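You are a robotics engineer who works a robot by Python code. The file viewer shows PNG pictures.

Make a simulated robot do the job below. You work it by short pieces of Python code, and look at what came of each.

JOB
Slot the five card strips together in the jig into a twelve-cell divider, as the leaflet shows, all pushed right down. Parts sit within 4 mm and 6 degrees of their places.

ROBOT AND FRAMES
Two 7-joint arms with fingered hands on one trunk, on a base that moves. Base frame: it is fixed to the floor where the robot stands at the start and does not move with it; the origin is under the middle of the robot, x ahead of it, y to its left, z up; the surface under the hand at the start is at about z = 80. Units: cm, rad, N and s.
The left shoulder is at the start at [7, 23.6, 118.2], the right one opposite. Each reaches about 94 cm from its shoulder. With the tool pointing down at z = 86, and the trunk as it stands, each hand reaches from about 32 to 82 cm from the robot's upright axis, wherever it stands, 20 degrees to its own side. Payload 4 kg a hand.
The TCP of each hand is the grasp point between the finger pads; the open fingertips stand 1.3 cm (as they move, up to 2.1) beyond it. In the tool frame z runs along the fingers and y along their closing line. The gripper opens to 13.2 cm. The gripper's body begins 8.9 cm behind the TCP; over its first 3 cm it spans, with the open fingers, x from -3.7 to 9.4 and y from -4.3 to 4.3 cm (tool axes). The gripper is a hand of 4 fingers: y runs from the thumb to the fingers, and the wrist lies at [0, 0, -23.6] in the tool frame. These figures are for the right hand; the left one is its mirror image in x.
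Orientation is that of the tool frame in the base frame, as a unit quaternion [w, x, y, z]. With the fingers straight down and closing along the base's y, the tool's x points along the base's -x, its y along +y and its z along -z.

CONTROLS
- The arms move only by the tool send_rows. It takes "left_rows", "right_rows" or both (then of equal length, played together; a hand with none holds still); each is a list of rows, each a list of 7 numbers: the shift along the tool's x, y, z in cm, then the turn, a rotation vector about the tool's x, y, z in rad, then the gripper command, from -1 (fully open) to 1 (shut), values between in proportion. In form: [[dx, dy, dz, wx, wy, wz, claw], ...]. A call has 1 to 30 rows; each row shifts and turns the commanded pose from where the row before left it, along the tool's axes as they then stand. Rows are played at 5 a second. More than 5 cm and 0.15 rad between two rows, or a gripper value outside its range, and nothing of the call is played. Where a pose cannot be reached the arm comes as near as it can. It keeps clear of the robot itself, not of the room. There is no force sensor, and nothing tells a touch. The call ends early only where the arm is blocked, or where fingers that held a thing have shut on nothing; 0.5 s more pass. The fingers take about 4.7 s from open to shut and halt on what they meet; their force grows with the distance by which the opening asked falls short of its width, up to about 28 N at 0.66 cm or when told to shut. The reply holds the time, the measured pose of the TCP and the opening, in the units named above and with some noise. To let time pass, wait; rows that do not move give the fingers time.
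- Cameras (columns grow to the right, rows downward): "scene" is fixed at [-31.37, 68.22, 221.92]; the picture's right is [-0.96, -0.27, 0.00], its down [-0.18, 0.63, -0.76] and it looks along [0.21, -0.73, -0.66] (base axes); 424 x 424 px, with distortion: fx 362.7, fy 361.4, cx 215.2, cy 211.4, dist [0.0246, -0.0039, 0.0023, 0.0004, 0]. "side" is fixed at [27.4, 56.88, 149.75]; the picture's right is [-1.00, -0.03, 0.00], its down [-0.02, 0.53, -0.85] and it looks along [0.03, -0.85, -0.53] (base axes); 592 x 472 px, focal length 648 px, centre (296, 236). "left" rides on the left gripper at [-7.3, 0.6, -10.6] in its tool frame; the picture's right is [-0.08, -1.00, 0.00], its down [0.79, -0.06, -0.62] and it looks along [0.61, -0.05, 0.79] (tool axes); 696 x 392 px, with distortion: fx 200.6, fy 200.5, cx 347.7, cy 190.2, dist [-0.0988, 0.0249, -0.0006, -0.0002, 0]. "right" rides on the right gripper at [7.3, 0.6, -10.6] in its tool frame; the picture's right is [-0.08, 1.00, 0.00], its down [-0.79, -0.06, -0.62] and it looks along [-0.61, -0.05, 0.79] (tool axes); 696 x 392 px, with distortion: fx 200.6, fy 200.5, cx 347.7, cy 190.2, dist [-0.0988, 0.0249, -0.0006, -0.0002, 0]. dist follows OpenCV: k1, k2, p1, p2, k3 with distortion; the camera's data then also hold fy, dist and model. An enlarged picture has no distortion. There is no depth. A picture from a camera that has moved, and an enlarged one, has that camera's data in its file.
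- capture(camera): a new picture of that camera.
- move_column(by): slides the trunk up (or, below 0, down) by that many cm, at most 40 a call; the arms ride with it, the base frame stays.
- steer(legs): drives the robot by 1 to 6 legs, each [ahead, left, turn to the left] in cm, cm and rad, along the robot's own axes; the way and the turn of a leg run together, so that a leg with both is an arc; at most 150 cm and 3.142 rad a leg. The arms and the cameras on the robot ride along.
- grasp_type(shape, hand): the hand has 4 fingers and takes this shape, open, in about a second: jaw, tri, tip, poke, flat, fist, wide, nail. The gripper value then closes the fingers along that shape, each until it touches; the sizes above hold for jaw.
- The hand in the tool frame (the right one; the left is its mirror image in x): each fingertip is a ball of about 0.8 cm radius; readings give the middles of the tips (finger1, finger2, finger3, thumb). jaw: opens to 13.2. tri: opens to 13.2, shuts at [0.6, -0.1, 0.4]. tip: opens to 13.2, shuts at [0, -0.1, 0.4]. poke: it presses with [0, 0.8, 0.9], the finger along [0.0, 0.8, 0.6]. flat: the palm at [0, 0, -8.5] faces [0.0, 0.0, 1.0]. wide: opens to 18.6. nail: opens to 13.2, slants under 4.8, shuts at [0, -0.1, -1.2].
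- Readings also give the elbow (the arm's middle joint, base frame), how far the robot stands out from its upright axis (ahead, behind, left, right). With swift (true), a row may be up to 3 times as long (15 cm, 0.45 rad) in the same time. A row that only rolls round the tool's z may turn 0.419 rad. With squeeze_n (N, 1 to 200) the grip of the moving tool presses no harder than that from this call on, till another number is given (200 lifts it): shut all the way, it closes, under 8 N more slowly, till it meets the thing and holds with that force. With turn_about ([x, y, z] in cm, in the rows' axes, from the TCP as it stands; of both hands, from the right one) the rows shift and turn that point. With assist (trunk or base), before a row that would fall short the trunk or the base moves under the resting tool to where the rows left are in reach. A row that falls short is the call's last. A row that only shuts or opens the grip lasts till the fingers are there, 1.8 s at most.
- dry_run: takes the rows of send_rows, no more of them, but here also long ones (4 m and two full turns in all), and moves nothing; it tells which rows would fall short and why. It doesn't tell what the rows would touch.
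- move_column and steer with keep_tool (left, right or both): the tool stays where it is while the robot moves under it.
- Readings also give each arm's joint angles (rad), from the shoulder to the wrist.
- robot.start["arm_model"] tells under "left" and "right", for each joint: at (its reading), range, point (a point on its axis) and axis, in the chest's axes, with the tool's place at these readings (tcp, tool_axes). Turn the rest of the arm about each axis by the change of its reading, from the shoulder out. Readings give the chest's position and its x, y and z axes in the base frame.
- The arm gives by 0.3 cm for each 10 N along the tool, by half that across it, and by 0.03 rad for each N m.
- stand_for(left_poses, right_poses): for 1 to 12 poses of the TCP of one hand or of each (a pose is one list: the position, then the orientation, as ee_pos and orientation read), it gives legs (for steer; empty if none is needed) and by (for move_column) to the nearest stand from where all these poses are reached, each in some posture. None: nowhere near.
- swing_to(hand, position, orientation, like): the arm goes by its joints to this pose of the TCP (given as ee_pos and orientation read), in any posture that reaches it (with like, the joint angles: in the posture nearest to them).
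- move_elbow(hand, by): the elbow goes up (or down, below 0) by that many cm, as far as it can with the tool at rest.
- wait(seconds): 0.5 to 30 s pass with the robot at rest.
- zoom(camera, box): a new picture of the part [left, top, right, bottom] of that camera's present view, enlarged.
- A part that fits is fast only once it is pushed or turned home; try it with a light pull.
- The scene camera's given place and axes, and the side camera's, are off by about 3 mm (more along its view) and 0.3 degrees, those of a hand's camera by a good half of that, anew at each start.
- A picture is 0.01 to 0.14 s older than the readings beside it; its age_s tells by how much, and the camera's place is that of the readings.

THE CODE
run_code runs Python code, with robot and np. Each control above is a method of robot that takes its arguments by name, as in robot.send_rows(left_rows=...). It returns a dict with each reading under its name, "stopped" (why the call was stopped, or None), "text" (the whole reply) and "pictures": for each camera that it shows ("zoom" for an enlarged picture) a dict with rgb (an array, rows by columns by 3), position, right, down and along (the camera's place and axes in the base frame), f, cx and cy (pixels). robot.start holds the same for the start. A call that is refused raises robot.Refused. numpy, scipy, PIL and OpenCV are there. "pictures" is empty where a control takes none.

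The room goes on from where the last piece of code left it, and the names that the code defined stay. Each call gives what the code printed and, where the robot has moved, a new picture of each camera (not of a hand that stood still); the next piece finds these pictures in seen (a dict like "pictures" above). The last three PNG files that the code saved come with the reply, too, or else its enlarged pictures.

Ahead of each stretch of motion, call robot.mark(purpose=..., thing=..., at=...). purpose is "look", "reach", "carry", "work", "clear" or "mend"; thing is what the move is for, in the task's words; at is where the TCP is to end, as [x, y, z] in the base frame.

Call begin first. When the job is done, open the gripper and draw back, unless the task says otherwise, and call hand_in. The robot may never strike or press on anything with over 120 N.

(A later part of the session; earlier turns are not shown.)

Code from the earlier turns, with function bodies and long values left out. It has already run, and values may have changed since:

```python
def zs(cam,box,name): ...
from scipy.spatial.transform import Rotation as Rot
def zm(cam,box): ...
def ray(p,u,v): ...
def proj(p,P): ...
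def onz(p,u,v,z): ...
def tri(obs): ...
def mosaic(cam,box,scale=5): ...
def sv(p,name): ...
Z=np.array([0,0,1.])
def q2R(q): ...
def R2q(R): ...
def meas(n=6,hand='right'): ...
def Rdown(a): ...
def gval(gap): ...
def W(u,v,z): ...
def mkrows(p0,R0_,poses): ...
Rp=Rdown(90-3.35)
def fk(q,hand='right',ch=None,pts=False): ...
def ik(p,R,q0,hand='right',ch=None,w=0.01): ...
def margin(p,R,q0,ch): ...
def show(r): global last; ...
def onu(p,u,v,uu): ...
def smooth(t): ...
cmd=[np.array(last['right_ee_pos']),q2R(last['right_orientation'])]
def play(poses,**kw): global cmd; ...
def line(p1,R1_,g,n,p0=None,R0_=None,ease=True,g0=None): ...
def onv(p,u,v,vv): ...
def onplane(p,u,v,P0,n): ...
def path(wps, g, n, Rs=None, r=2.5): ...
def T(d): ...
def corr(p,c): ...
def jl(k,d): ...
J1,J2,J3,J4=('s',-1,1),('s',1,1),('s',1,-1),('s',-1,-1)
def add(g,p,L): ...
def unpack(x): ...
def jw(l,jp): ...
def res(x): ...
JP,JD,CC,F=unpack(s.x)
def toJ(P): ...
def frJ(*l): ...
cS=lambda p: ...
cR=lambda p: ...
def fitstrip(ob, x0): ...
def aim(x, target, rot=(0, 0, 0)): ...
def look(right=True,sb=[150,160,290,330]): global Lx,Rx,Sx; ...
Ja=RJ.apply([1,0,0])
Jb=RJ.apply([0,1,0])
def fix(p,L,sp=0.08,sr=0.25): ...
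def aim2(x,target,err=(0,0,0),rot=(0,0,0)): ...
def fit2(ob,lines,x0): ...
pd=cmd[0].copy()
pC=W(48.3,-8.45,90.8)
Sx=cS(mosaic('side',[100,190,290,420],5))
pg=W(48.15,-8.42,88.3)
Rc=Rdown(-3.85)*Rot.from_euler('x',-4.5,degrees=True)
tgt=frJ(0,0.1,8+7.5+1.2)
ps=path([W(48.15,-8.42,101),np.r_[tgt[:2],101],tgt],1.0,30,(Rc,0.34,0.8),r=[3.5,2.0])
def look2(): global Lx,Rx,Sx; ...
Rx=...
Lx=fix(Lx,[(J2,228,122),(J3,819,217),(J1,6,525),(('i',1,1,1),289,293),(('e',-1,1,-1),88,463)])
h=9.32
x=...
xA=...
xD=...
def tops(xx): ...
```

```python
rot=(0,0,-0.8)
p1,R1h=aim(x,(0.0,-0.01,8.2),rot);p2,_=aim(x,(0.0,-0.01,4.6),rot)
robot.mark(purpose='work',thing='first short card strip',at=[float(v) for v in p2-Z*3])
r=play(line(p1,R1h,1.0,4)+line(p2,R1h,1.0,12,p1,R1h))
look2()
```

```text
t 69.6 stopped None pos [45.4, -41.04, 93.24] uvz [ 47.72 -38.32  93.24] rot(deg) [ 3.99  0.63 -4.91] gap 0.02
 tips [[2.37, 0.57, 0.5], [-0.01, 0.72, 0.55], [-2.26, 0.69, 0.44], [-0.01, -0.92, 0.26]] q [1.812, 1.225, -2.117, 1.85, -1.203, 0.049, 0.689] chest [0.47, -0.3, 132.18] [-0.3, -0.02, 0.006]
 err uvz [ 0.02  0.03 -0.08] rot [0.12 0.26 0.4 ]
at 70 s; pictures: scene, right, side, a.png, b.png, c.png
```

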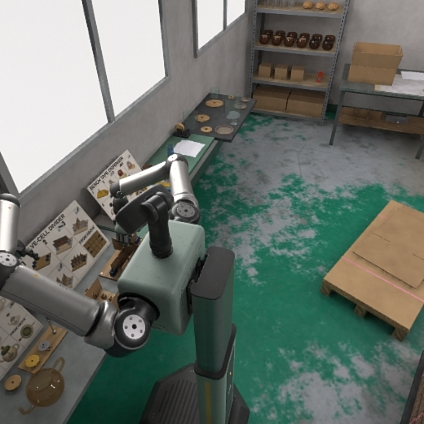

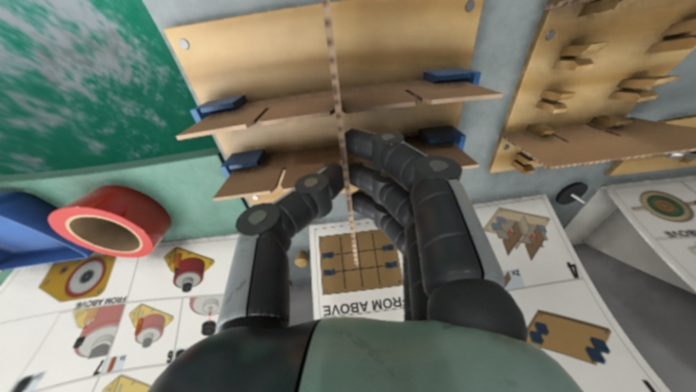

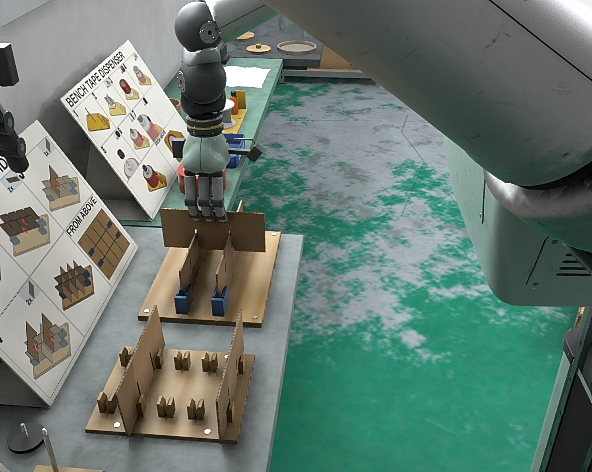

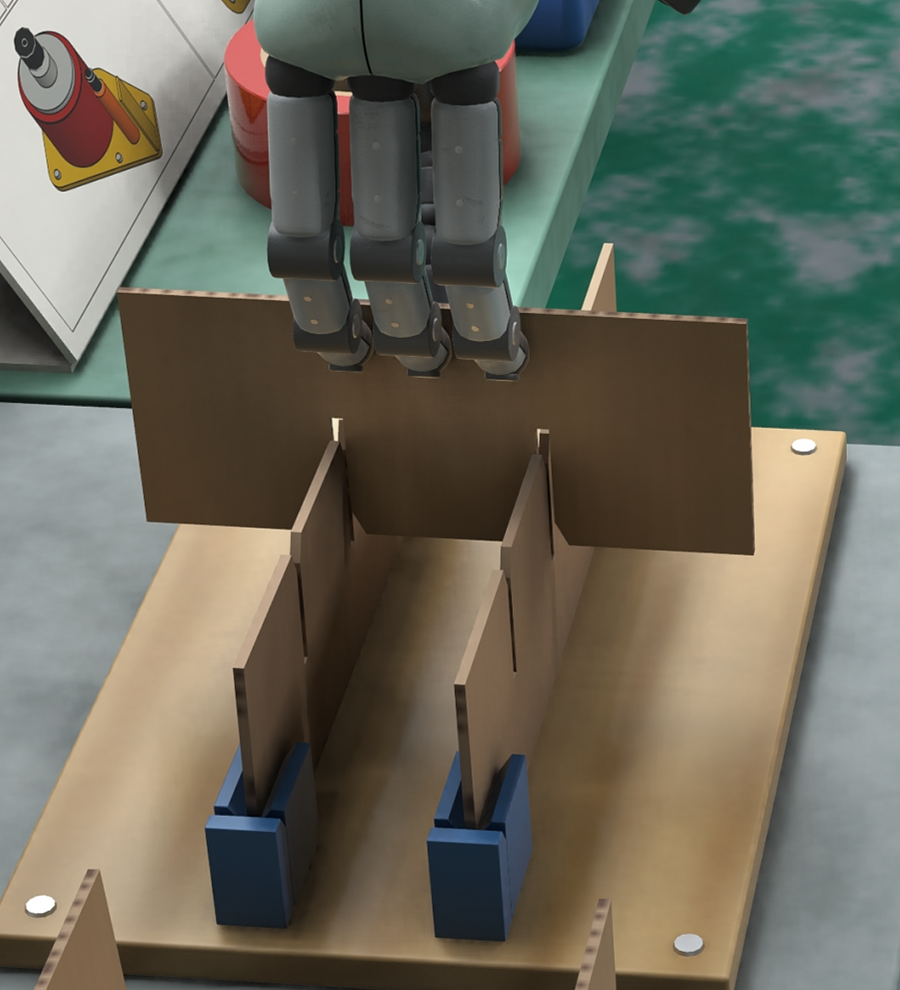

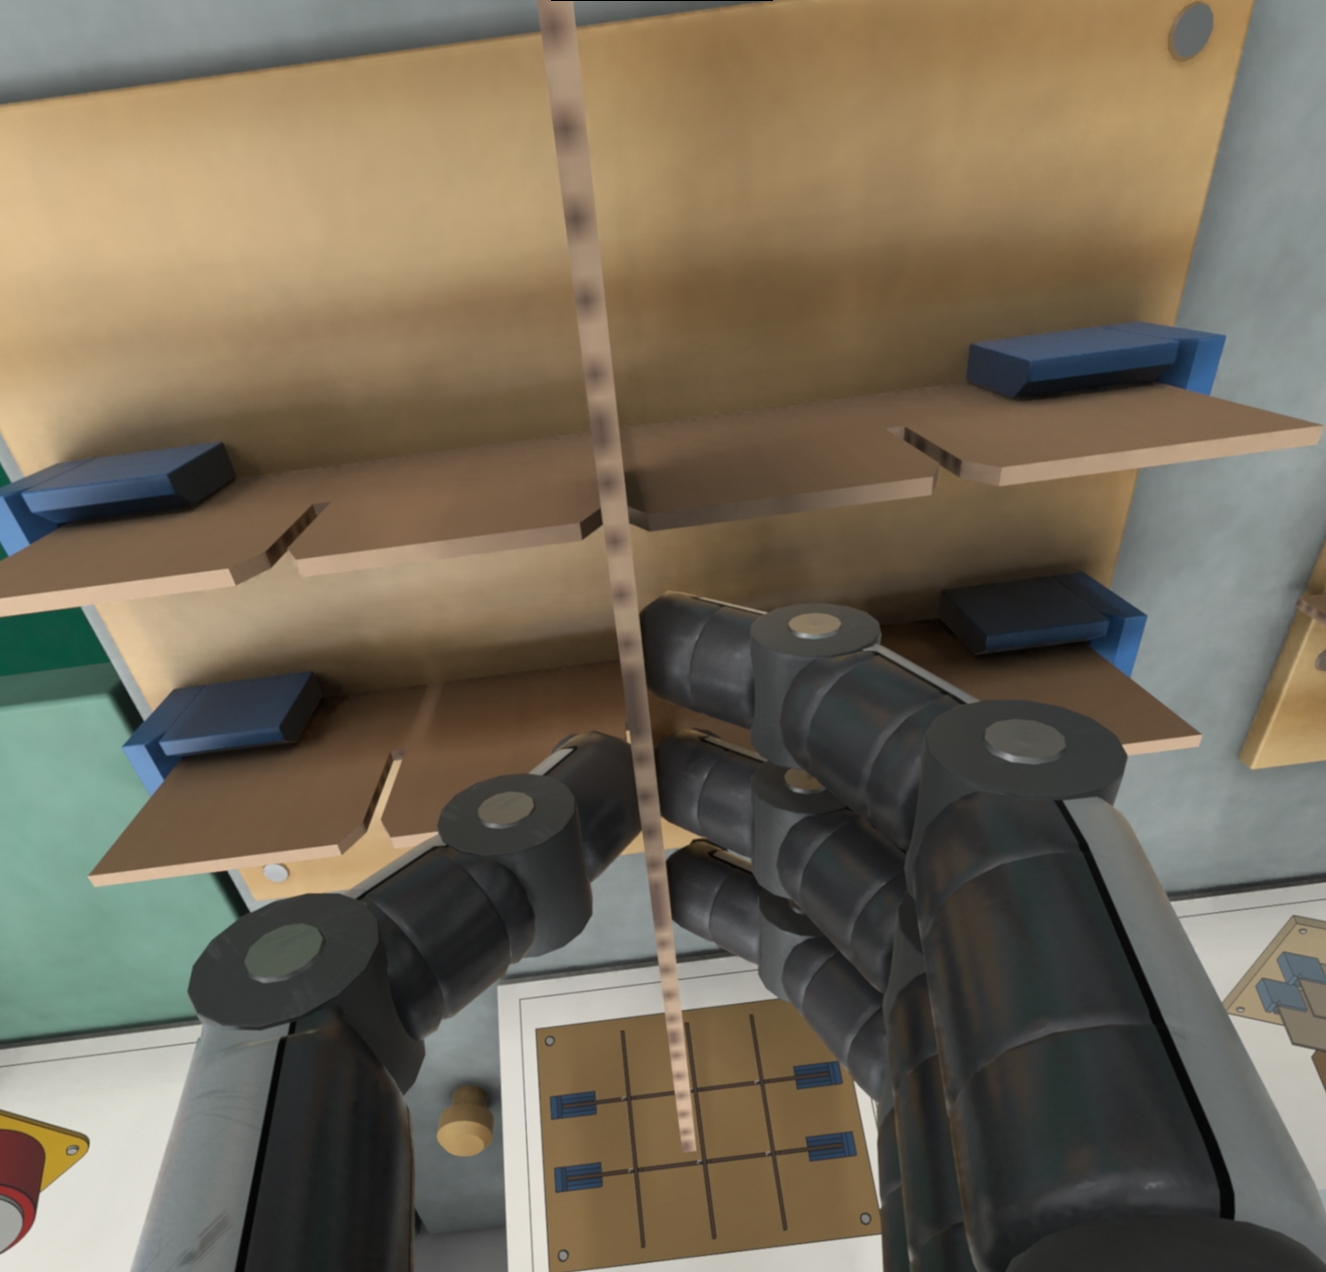

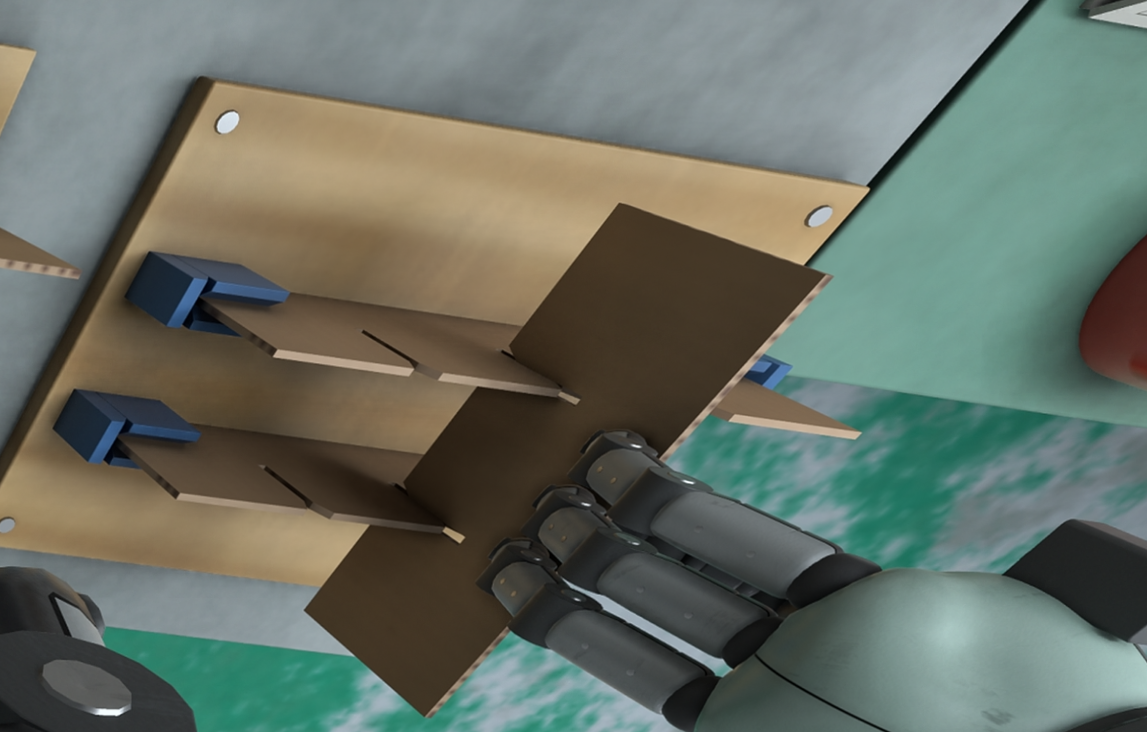

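```python
Rx=fix(Rx,[(J1,1192,29),(J3,275,872),(('e',-1,1,-1),1225,336),(('e',1,1,-1),1147,615),(('e',1,-1,-1),122,746),(('i',-1,-1,-1),171,472)])
Lx=fix(Lx,[(J2,228,122),(J3,819,217),(J1,6,525),(('i',1,1,1),289,293),(('e',-1,1,-1),88,463)])
x=fit2([(Sx,(h,.15,0),147,521),(Sx,(-h,.15,0),753,555),(Sx,(h,.15,8),117,292),(Sx,(-h,.15,8),747,323),(Sx,(3.11,.15,4),336,419),(Sx,(-3.11,.15,4),543,429),(Lx,(h,.15,0),620,203),(Lx,(-h,.15,0),304,610),(Lx,(h,.15,8),825,275),(Lx,(-h,.15,8),426,717),(Rx,(h,0,8),689,1151)],
[(Rx,(h,0,8),(-h,0,8),556,0),(Rx,(h,0,8),(-h,0,8),609,470)],[0,0,4.6,0,0,0,0])
assert abs(x[0])<0.25 and abs(x[1])<0.25 and abs(x[2]-4.6)<0.3
pd=cmd[0]-Z*(x[2]-1.5)-Ja*x[0]*0.7-Jb*x[1]*0.7
r=play(path([np.r_[pd[:2],cmd[0][2]-0.5],pd],1.0,12,r=0.3))
look2()
```

```text
fix [ 0.01  0.08 -0.07  0.06  0.22  0.12] res [ 0.75  1.74  0.94 -0.5   0.59 -0.83 -0.14 -0.91  0.76 -0.54 -2.42  0.82]
fix [ 0.03 -0.01 -0.02  0.01 -0.02  0.02] res [-0.06  0.21 -0.38 -0.04 -0.51  0.85  1.09 -0.25 -0.09 -0.74]
strip pose [-0.11  0.06  4.54  0.04  0.08 -0.59] res [-0.26 -0.21  0.39 -0.44  0.22 -0.51 -0.85  0.18  0.05  0.03 -0.87  0.97 -0.13  0.23  0.12  0.61  2.4   0.66 -0.61  0.57  0.84 -2.23  0.9  -1.21]
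t 72.1 stopped None pos [45.69, -41.13, 90.13] uvz [ 48.02 -38.39  90.13] rot(deg) [ 3.99  0.63 -5.03] gap 0.02
 tips [[2.37, 0.57, 0.5], [-0.04, 0.59, 0.53], [-2.26, 0.69, 0.44], [-0.01, -0.92, 0.26]] q [1.763, 1.192, -2.166, 1.812, -1.11, 0.03, 0.679] chest [0.47, -0.21, 132.3] [-0.3, -0.02, 0.006]
 err uvz [ 0.24 -0.   -0.14] rot [0.12 0.26 0.29]
at 72 s; pictures: scene, right, side, a.png, b.png, c.png
```

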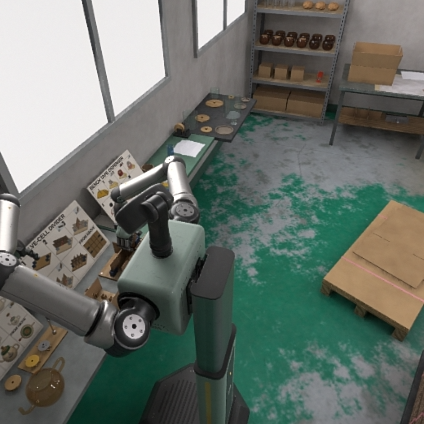

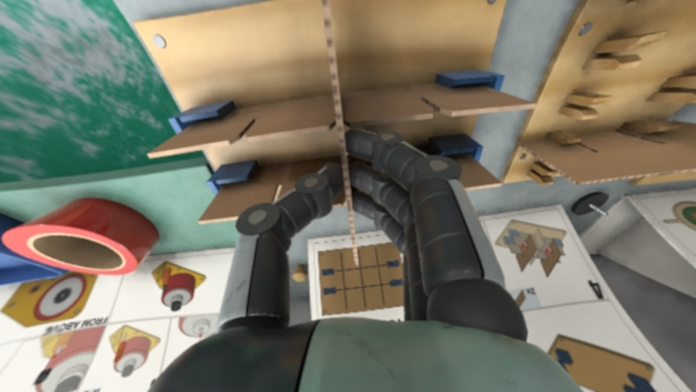

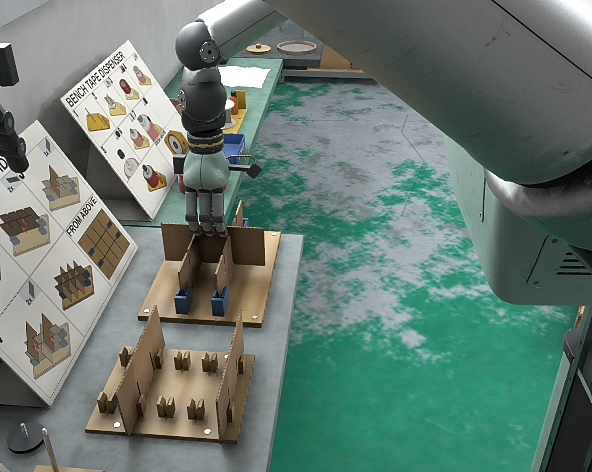

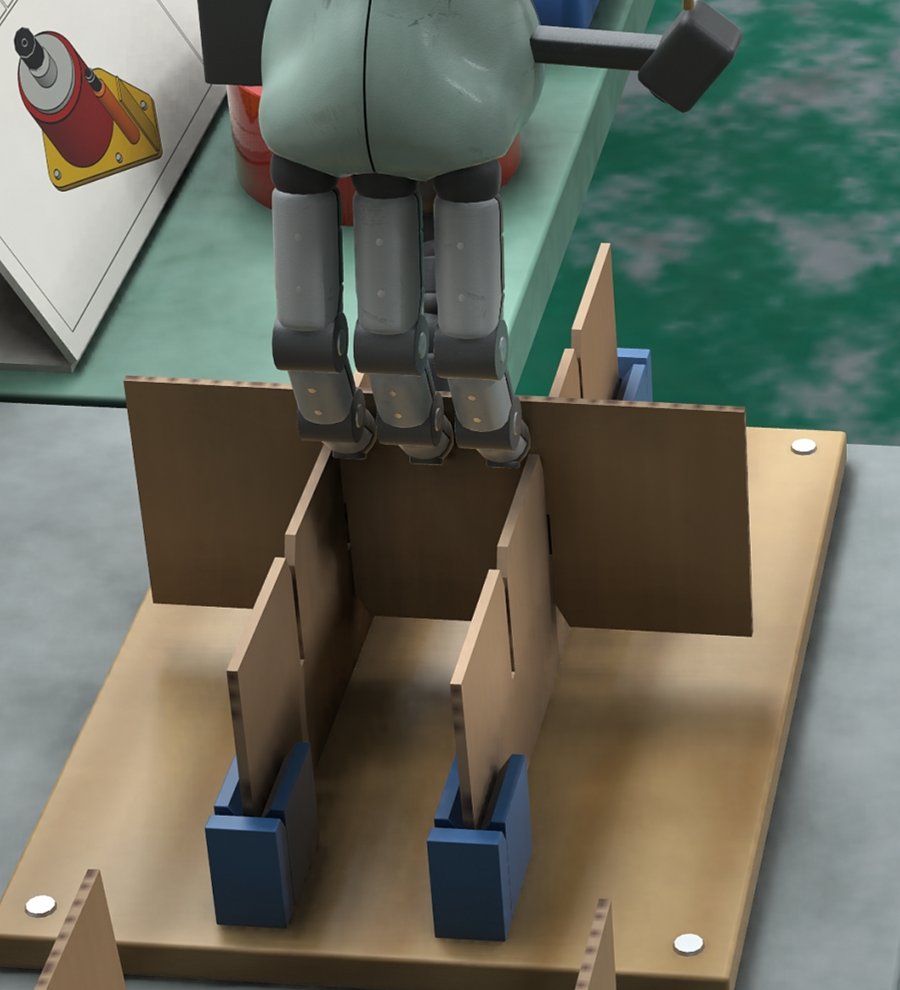

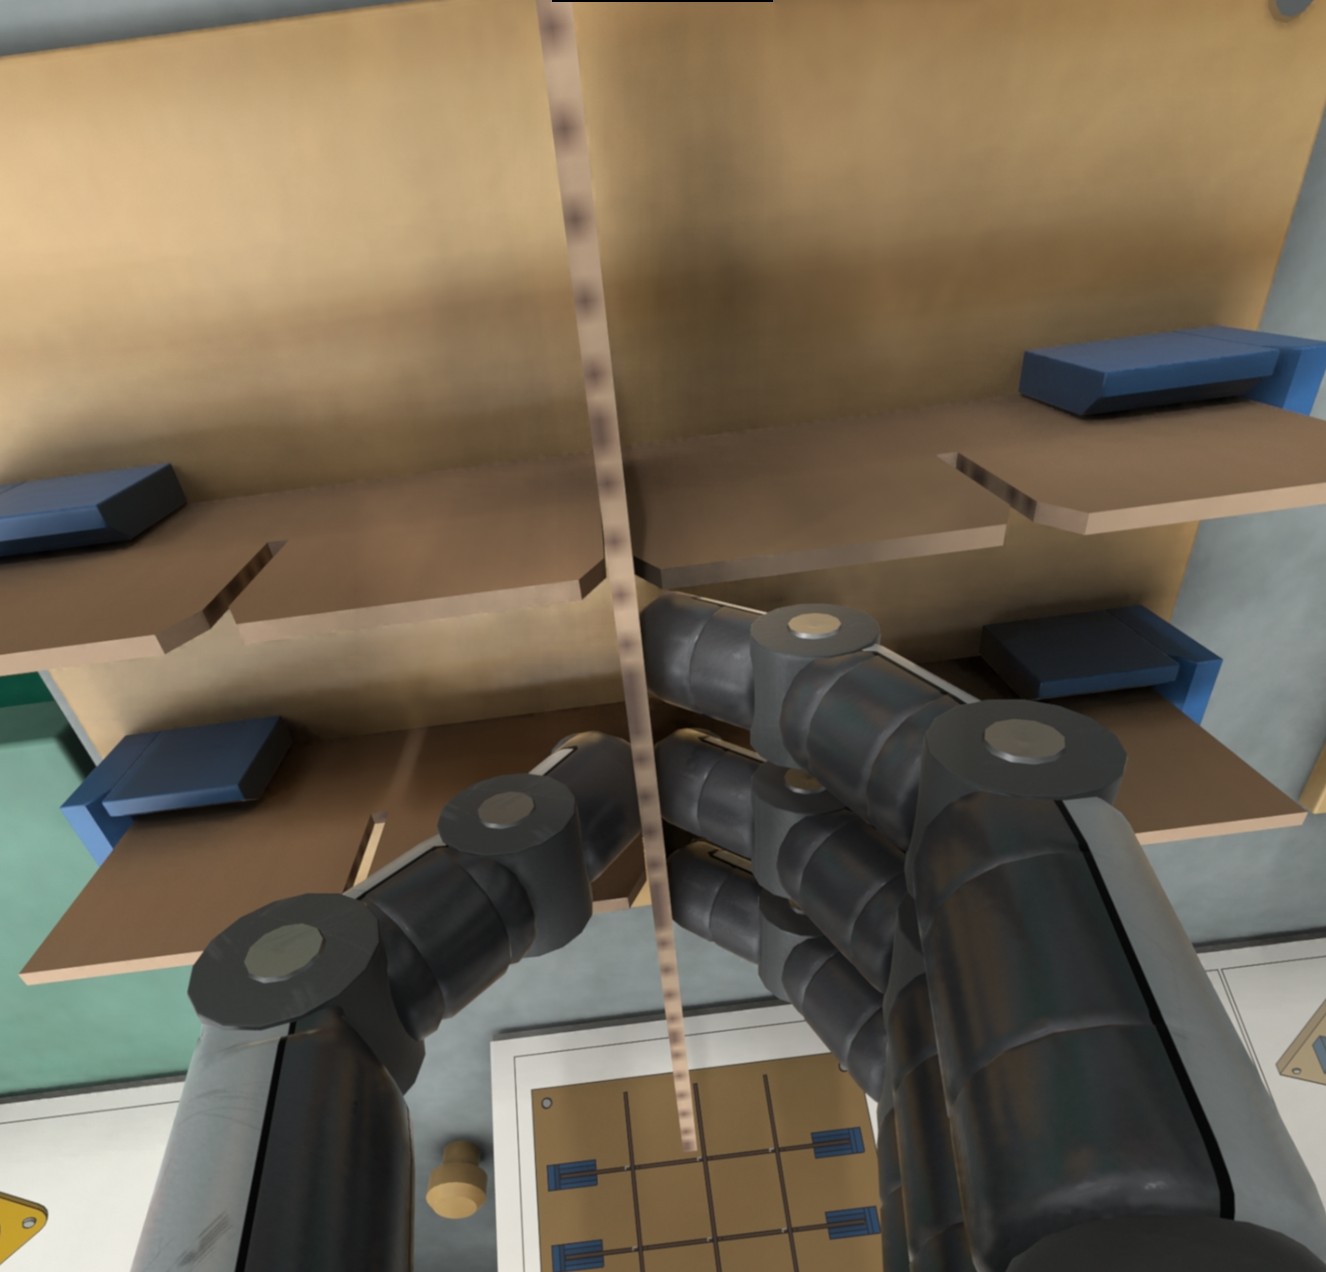

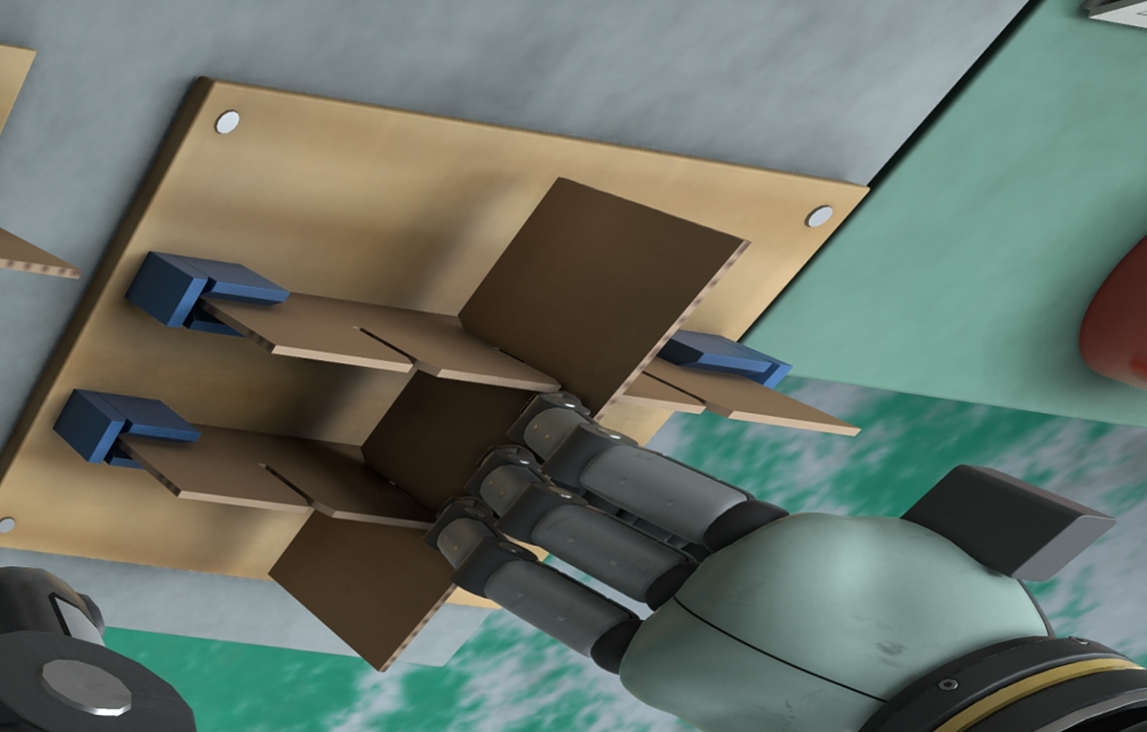

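```python
rel1=(cmd[0].copy(),cmd[1])
r=play([(cmd[0],cmd[1],gval(1.8))])
look2()
```

```text
t 73.5 stopped None pos [45.69, -41.14, 90.15] uvz [ 48.02 -38.4   90.15] rot(deg) [ 3.99  0.52 -5.03] gap 1.79
 tips [[2.3, 1.71, 0.65], [0.03, 1.72, 0.48], [-2.27, 1.7, 0.57], [-0.04, -1.99, 0.39]] q [1.763, 1.194, -2.166, 1.812, -1.11, 0.03, 0.679] chest [0.47, -0.21, 132.3] [-0.3, -0.02, 0.006]
 err uvz [ 0.24 -0.01 -0.12] rot [0.12 0.15 0.28]
at 74 s; pictures: scene, right, side, a.png, b.png, c.png
```

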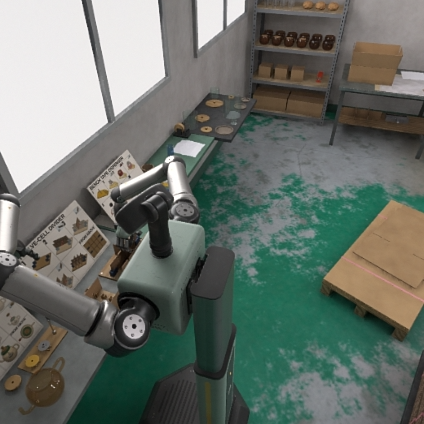

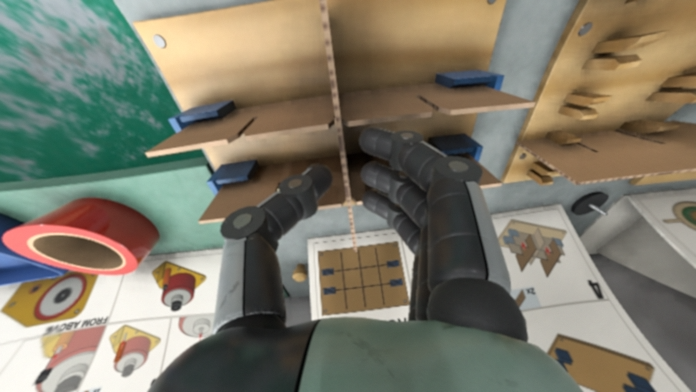

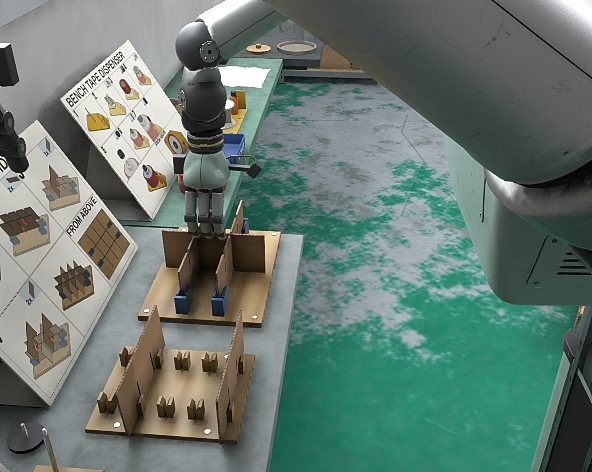

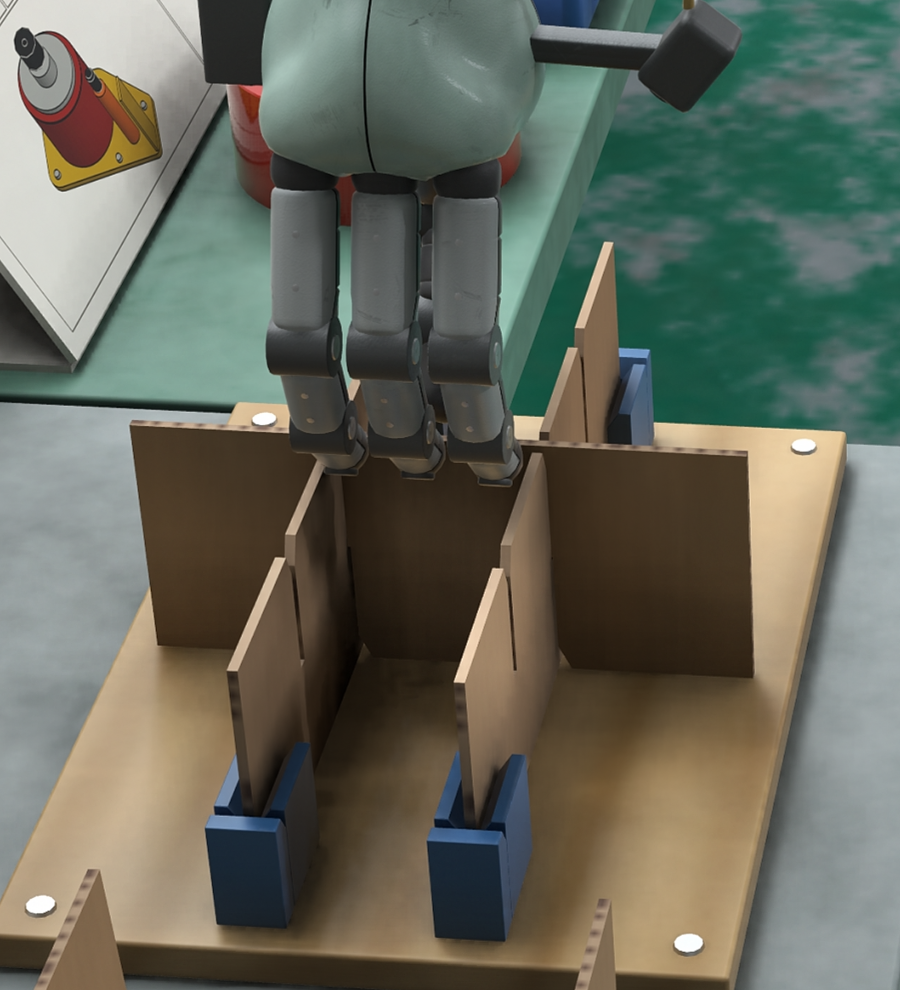

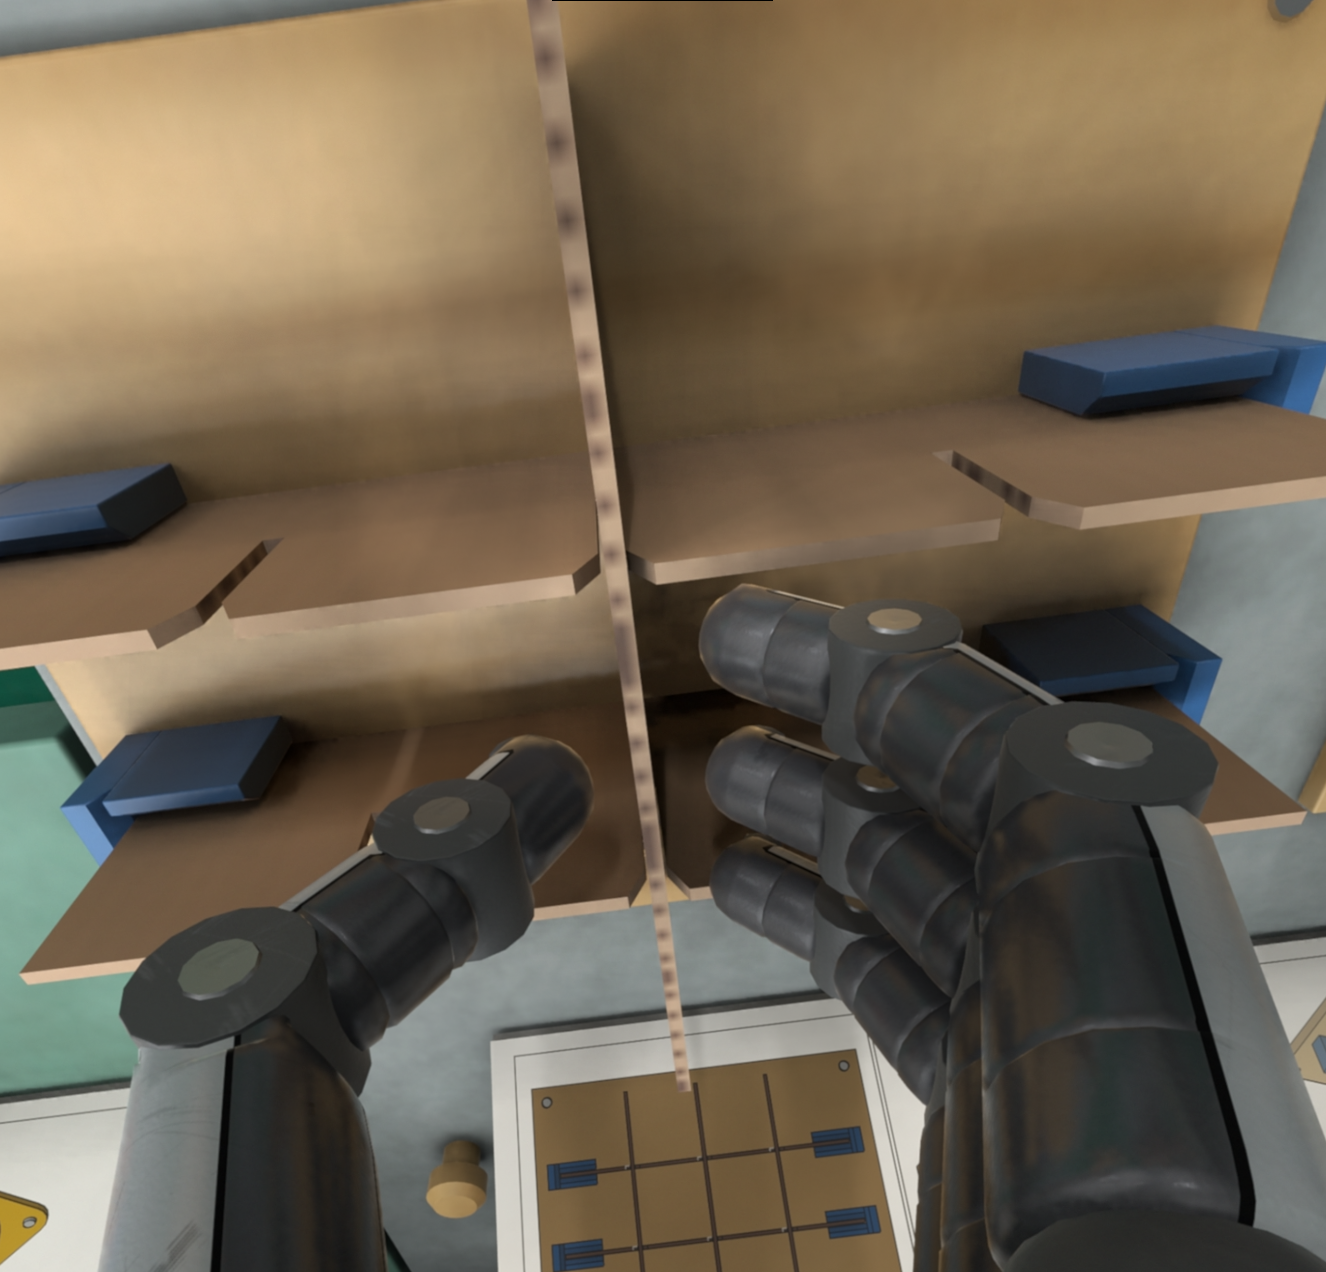

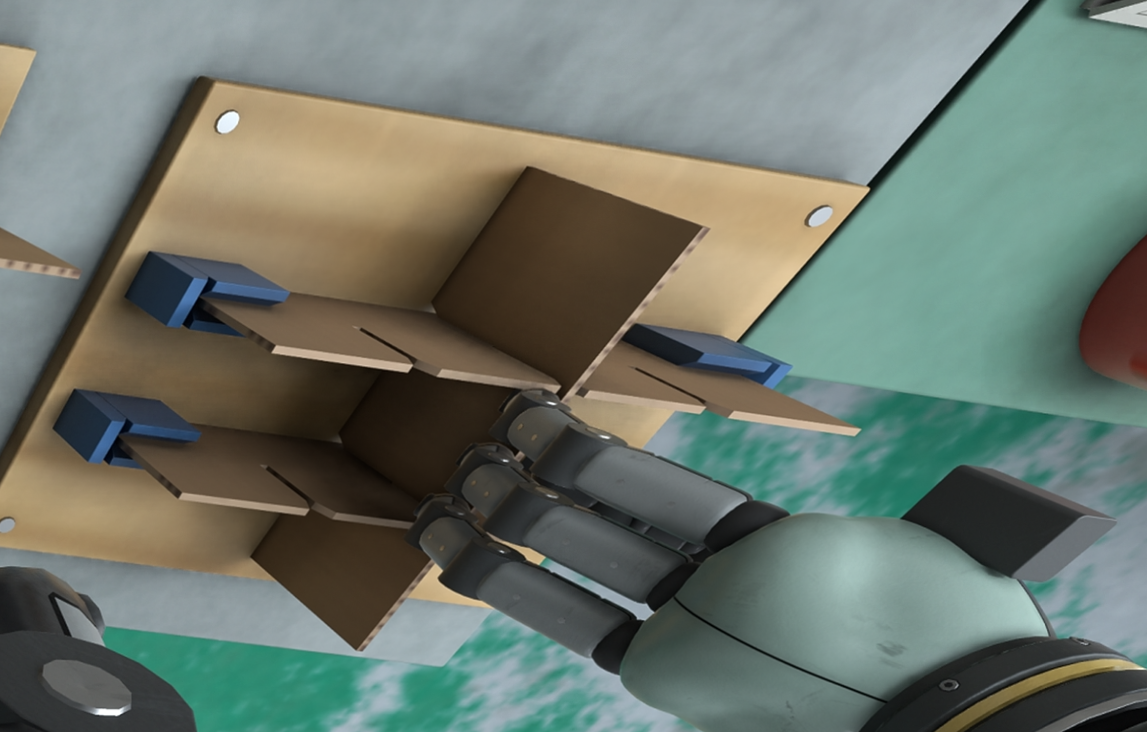

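```python
Lx=fix(Lx,[(J2,228,122),(J3,819,217),(J1,6,525),(('i',1,1,1),289,293),(('e',-1,1,-1),88,463)])
Rx=fix(Rx,[(('e',1,1,-1),1222,659),(('e',1,-1,-1),61,807),(('i',-1,-1,-1),98,505),(('i',-1,1,-1),1105,371),(('ib',-1,-1,-1),171,464),(('ib',-1,1,-1),1022,351)])
xM=fit2([(Sx,(h,.15,0),158,645),(Sx,(-h,.15,0),753,677),(Sx,(h,.15,8),131,426),(Sx,(-h,.15,8),747,455),(Lx,(h,.15,0),527,167),(Lx,(-h,.15,0),250,557),(Lx,(h,.15,8),703,227),(Lx,(-h,.15,8),358,650),(Rx,(h,0,8),684,1091)],
[(Rx,(h,0,8),(-h,0,8),541,0),(Rx,(h,0,8),(-h,0,8),612,560)],[0,0,0,0,0,0,0])
assert abs(xM[2])<0.15
pd=cmd[0].copy()
robot.mark(purpose='reach',thing='second short card strip',at=[float(v) for v in W(52.4,-8.42,88.3)])
pB=W(52.5,-8.42,90.8)
r=play(path([pd+Z*4.5,pB+Z*3.5,pB],gval(1.8),22,(Rp,0.22,0.82),r=2.5))
Rx=cR(mosaic('right',[260,0,450,280],3));sv(Rx,'b.png')
```

```text
fix [ 0.03 -0.01 -0.02  0.01 -0.02  0.02] res [-0.06  0.21 -0.38 -0.04 -0.5   0.85  1.09 -0.25 -0.08 -0.74]
fix [ 0.05  0.08 -0.02  0.07 -0.05  0.01] res [-0.34 -1.36 -0.2   0.35 -0.55  0.22 -0.66  1.27  0.36 -0.35  1.76 -0.18]
strip pose [ 0.02  0.02 -0.03 -0.03  0.13 -0.18] res [ 0.19  0.01  0.37  0.02 -1.58 -0.91 -0.94  0.33  0.05 -0.42 -0.16  0.56  0.58  0.41 -1.26  1.22 -0.51 -1.04  1.14 -1.64]
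t 78.2 stopped None pos [51.8, -11.35, 90.7] uvz [52.37 -8.3  90.7 ] rot(deg) [ 0.24 -0.08 87.24] gap 1.82
 tips [[2.3, 1.71, 0.65], [0.03, 1.72, 0.48], [-2.27, 1.7, 0.57], [-0.04, -1.99, 0.39]] q [1.728, 0.372, -2.129, 1.695, -1.054, 0.087, -0.216] chest [0.63, 0.01, 132.3] [-0.3, -0.02, 0.006]
 err uvz [-0.13  0.12 -0.1 ] rot [0.07 0.25 0.6 ]
at 78 s; pictures: scene, right, side, b.png
```

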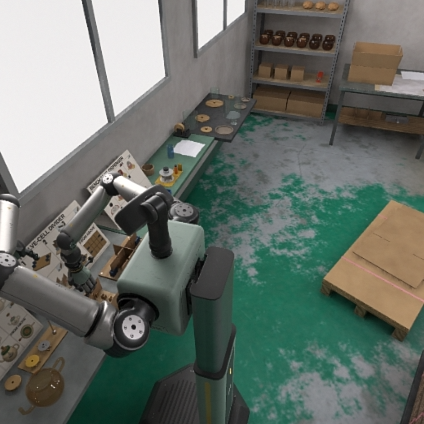

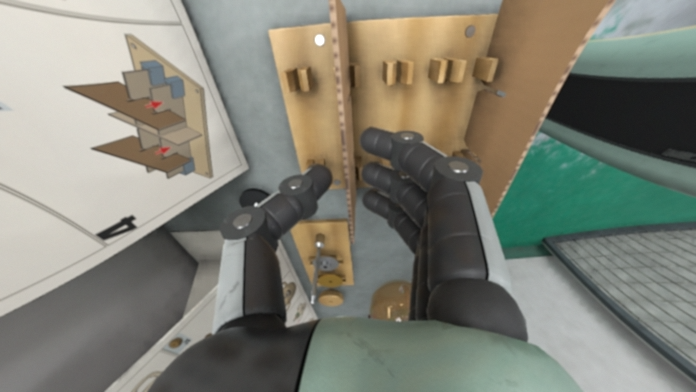

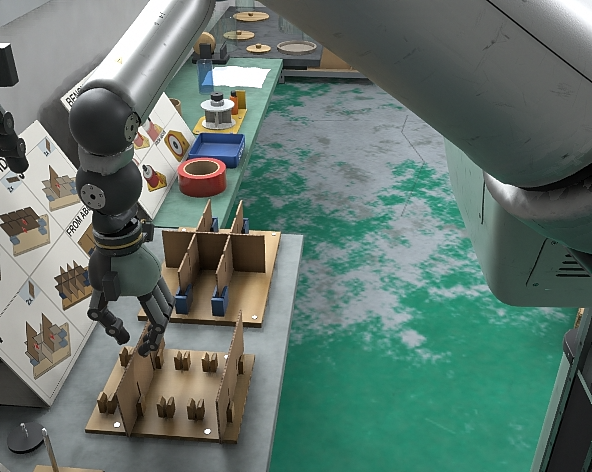

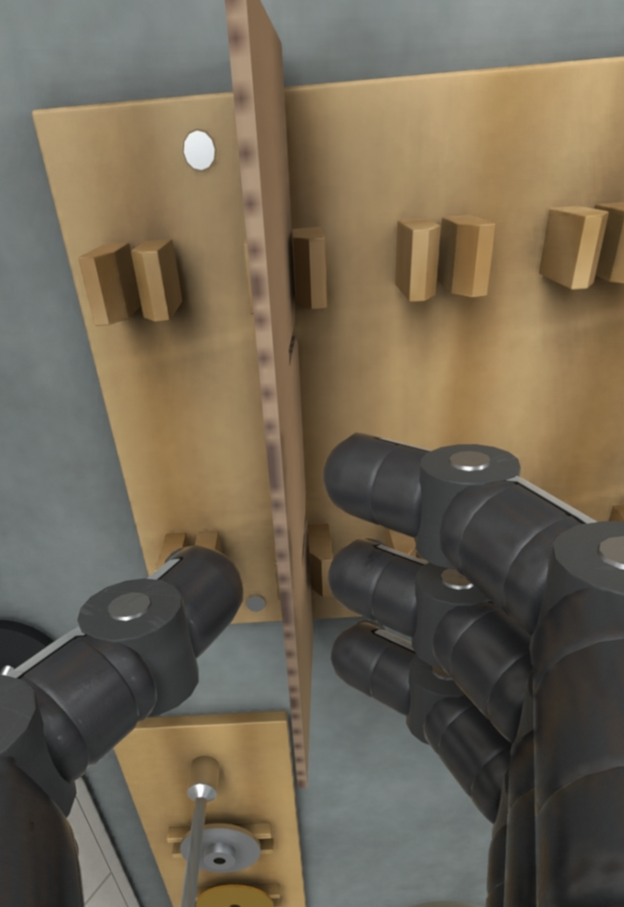

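```python
pg=W(52.38,-8.5,88.35)
Rp2=Rdown(90-3.35-0.35)
r=play(line(pg,Rp2,gval(1.8),5)+[(pg,Rp2,1.0)]*2)
Rc2=Rdown(-4.5)*Rot.from_euler('x',-4.0,degrees=True)
tgt=frJ(0,-6.22+0.2,8+7.5+1.1)
robot.mark(purpose='carry',thing='second short card strip',at=[float(v) for v in frJ(0,-6.0,9.0)])
ps=path([np.r_[pg[:2],101],np.r_[tgt[:2],101],tgt],1.0,30,(Rc2,0.32,0.8),r=[3.5,2.0])
t=robot.dry_run(right_rows=mkrows(*cmd,ps))['text'];print(t);assert 'every row' in t
r=play(ps)
def look2(sb=[140,160,290,325],lb=[455,85,620,195],rb=[200,0,500,290]):
    global Sx,Rx,Lx
    Sx=cS(mosaic('side',sb,6));sv(Sx,'a.png')
    Rx=cR(mosaic('right',rb,4));sv(Rx,'b.png')
    Lx=corr(mosaic('left',lb,6),CC['L6']);sv(Lx,'c.png')
look2(rb=[235,0,535,290])
```

```text
t 81.1 stopped None pos [51.67, -11.57, 88.2] uvz [52.26 -8.53 88.2 ] rot(deg) [ 0.08  0.08 86.76] gap 0.0
 tips [[2.17, 0.71, 0.57], [0.01, 0.69, 0.5], [-2.27, 0.72, 0.48], [0.01, -0.94, 0.28]] q [1.682, 0.361, -2.145, 1.665, -1.03, 0.052, -0.225] chest [0.61, 0.0, 132.3] [-0.3, -0.02, 0.006]
 err uvz [-0.12 -0.03 -0.15] rot [-0.08  0.08  0.46]
every row is in reach
right fingertips at the last pose, as now bent (base frame): [[42.9, -46.4, 97.2], [45.2, -46.6, 97.3], [47.5, -46.8, 97.3], [45.1, -48.2, 97.4]]
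t 87.5 stopped None pos [45.03, -47.38, 97.71] uvz [ 47.72 -44.67  97.71] rot(deg) [ 3.9   0.03 -4.24] gap 0.0
 tips [[2.33, 0.56, 0.65], [0.01, 0.69, 0.5], [-2.27, 0.72, 0.48], [0.01, -0.94, 0.28]] q [1.99, 1.325, -2.171, 1.775, -1.328, 0.115, 0.503] chest [0.45, -0.18, 132.03] [-0.3, -0.02, 0.006]
 err uvz [ 0.01 -0.05 -0.14] rot [-0.1   0.03  0.26]
at 88 s; pictures: scene, right, side, a.png, b.png, c.png
```

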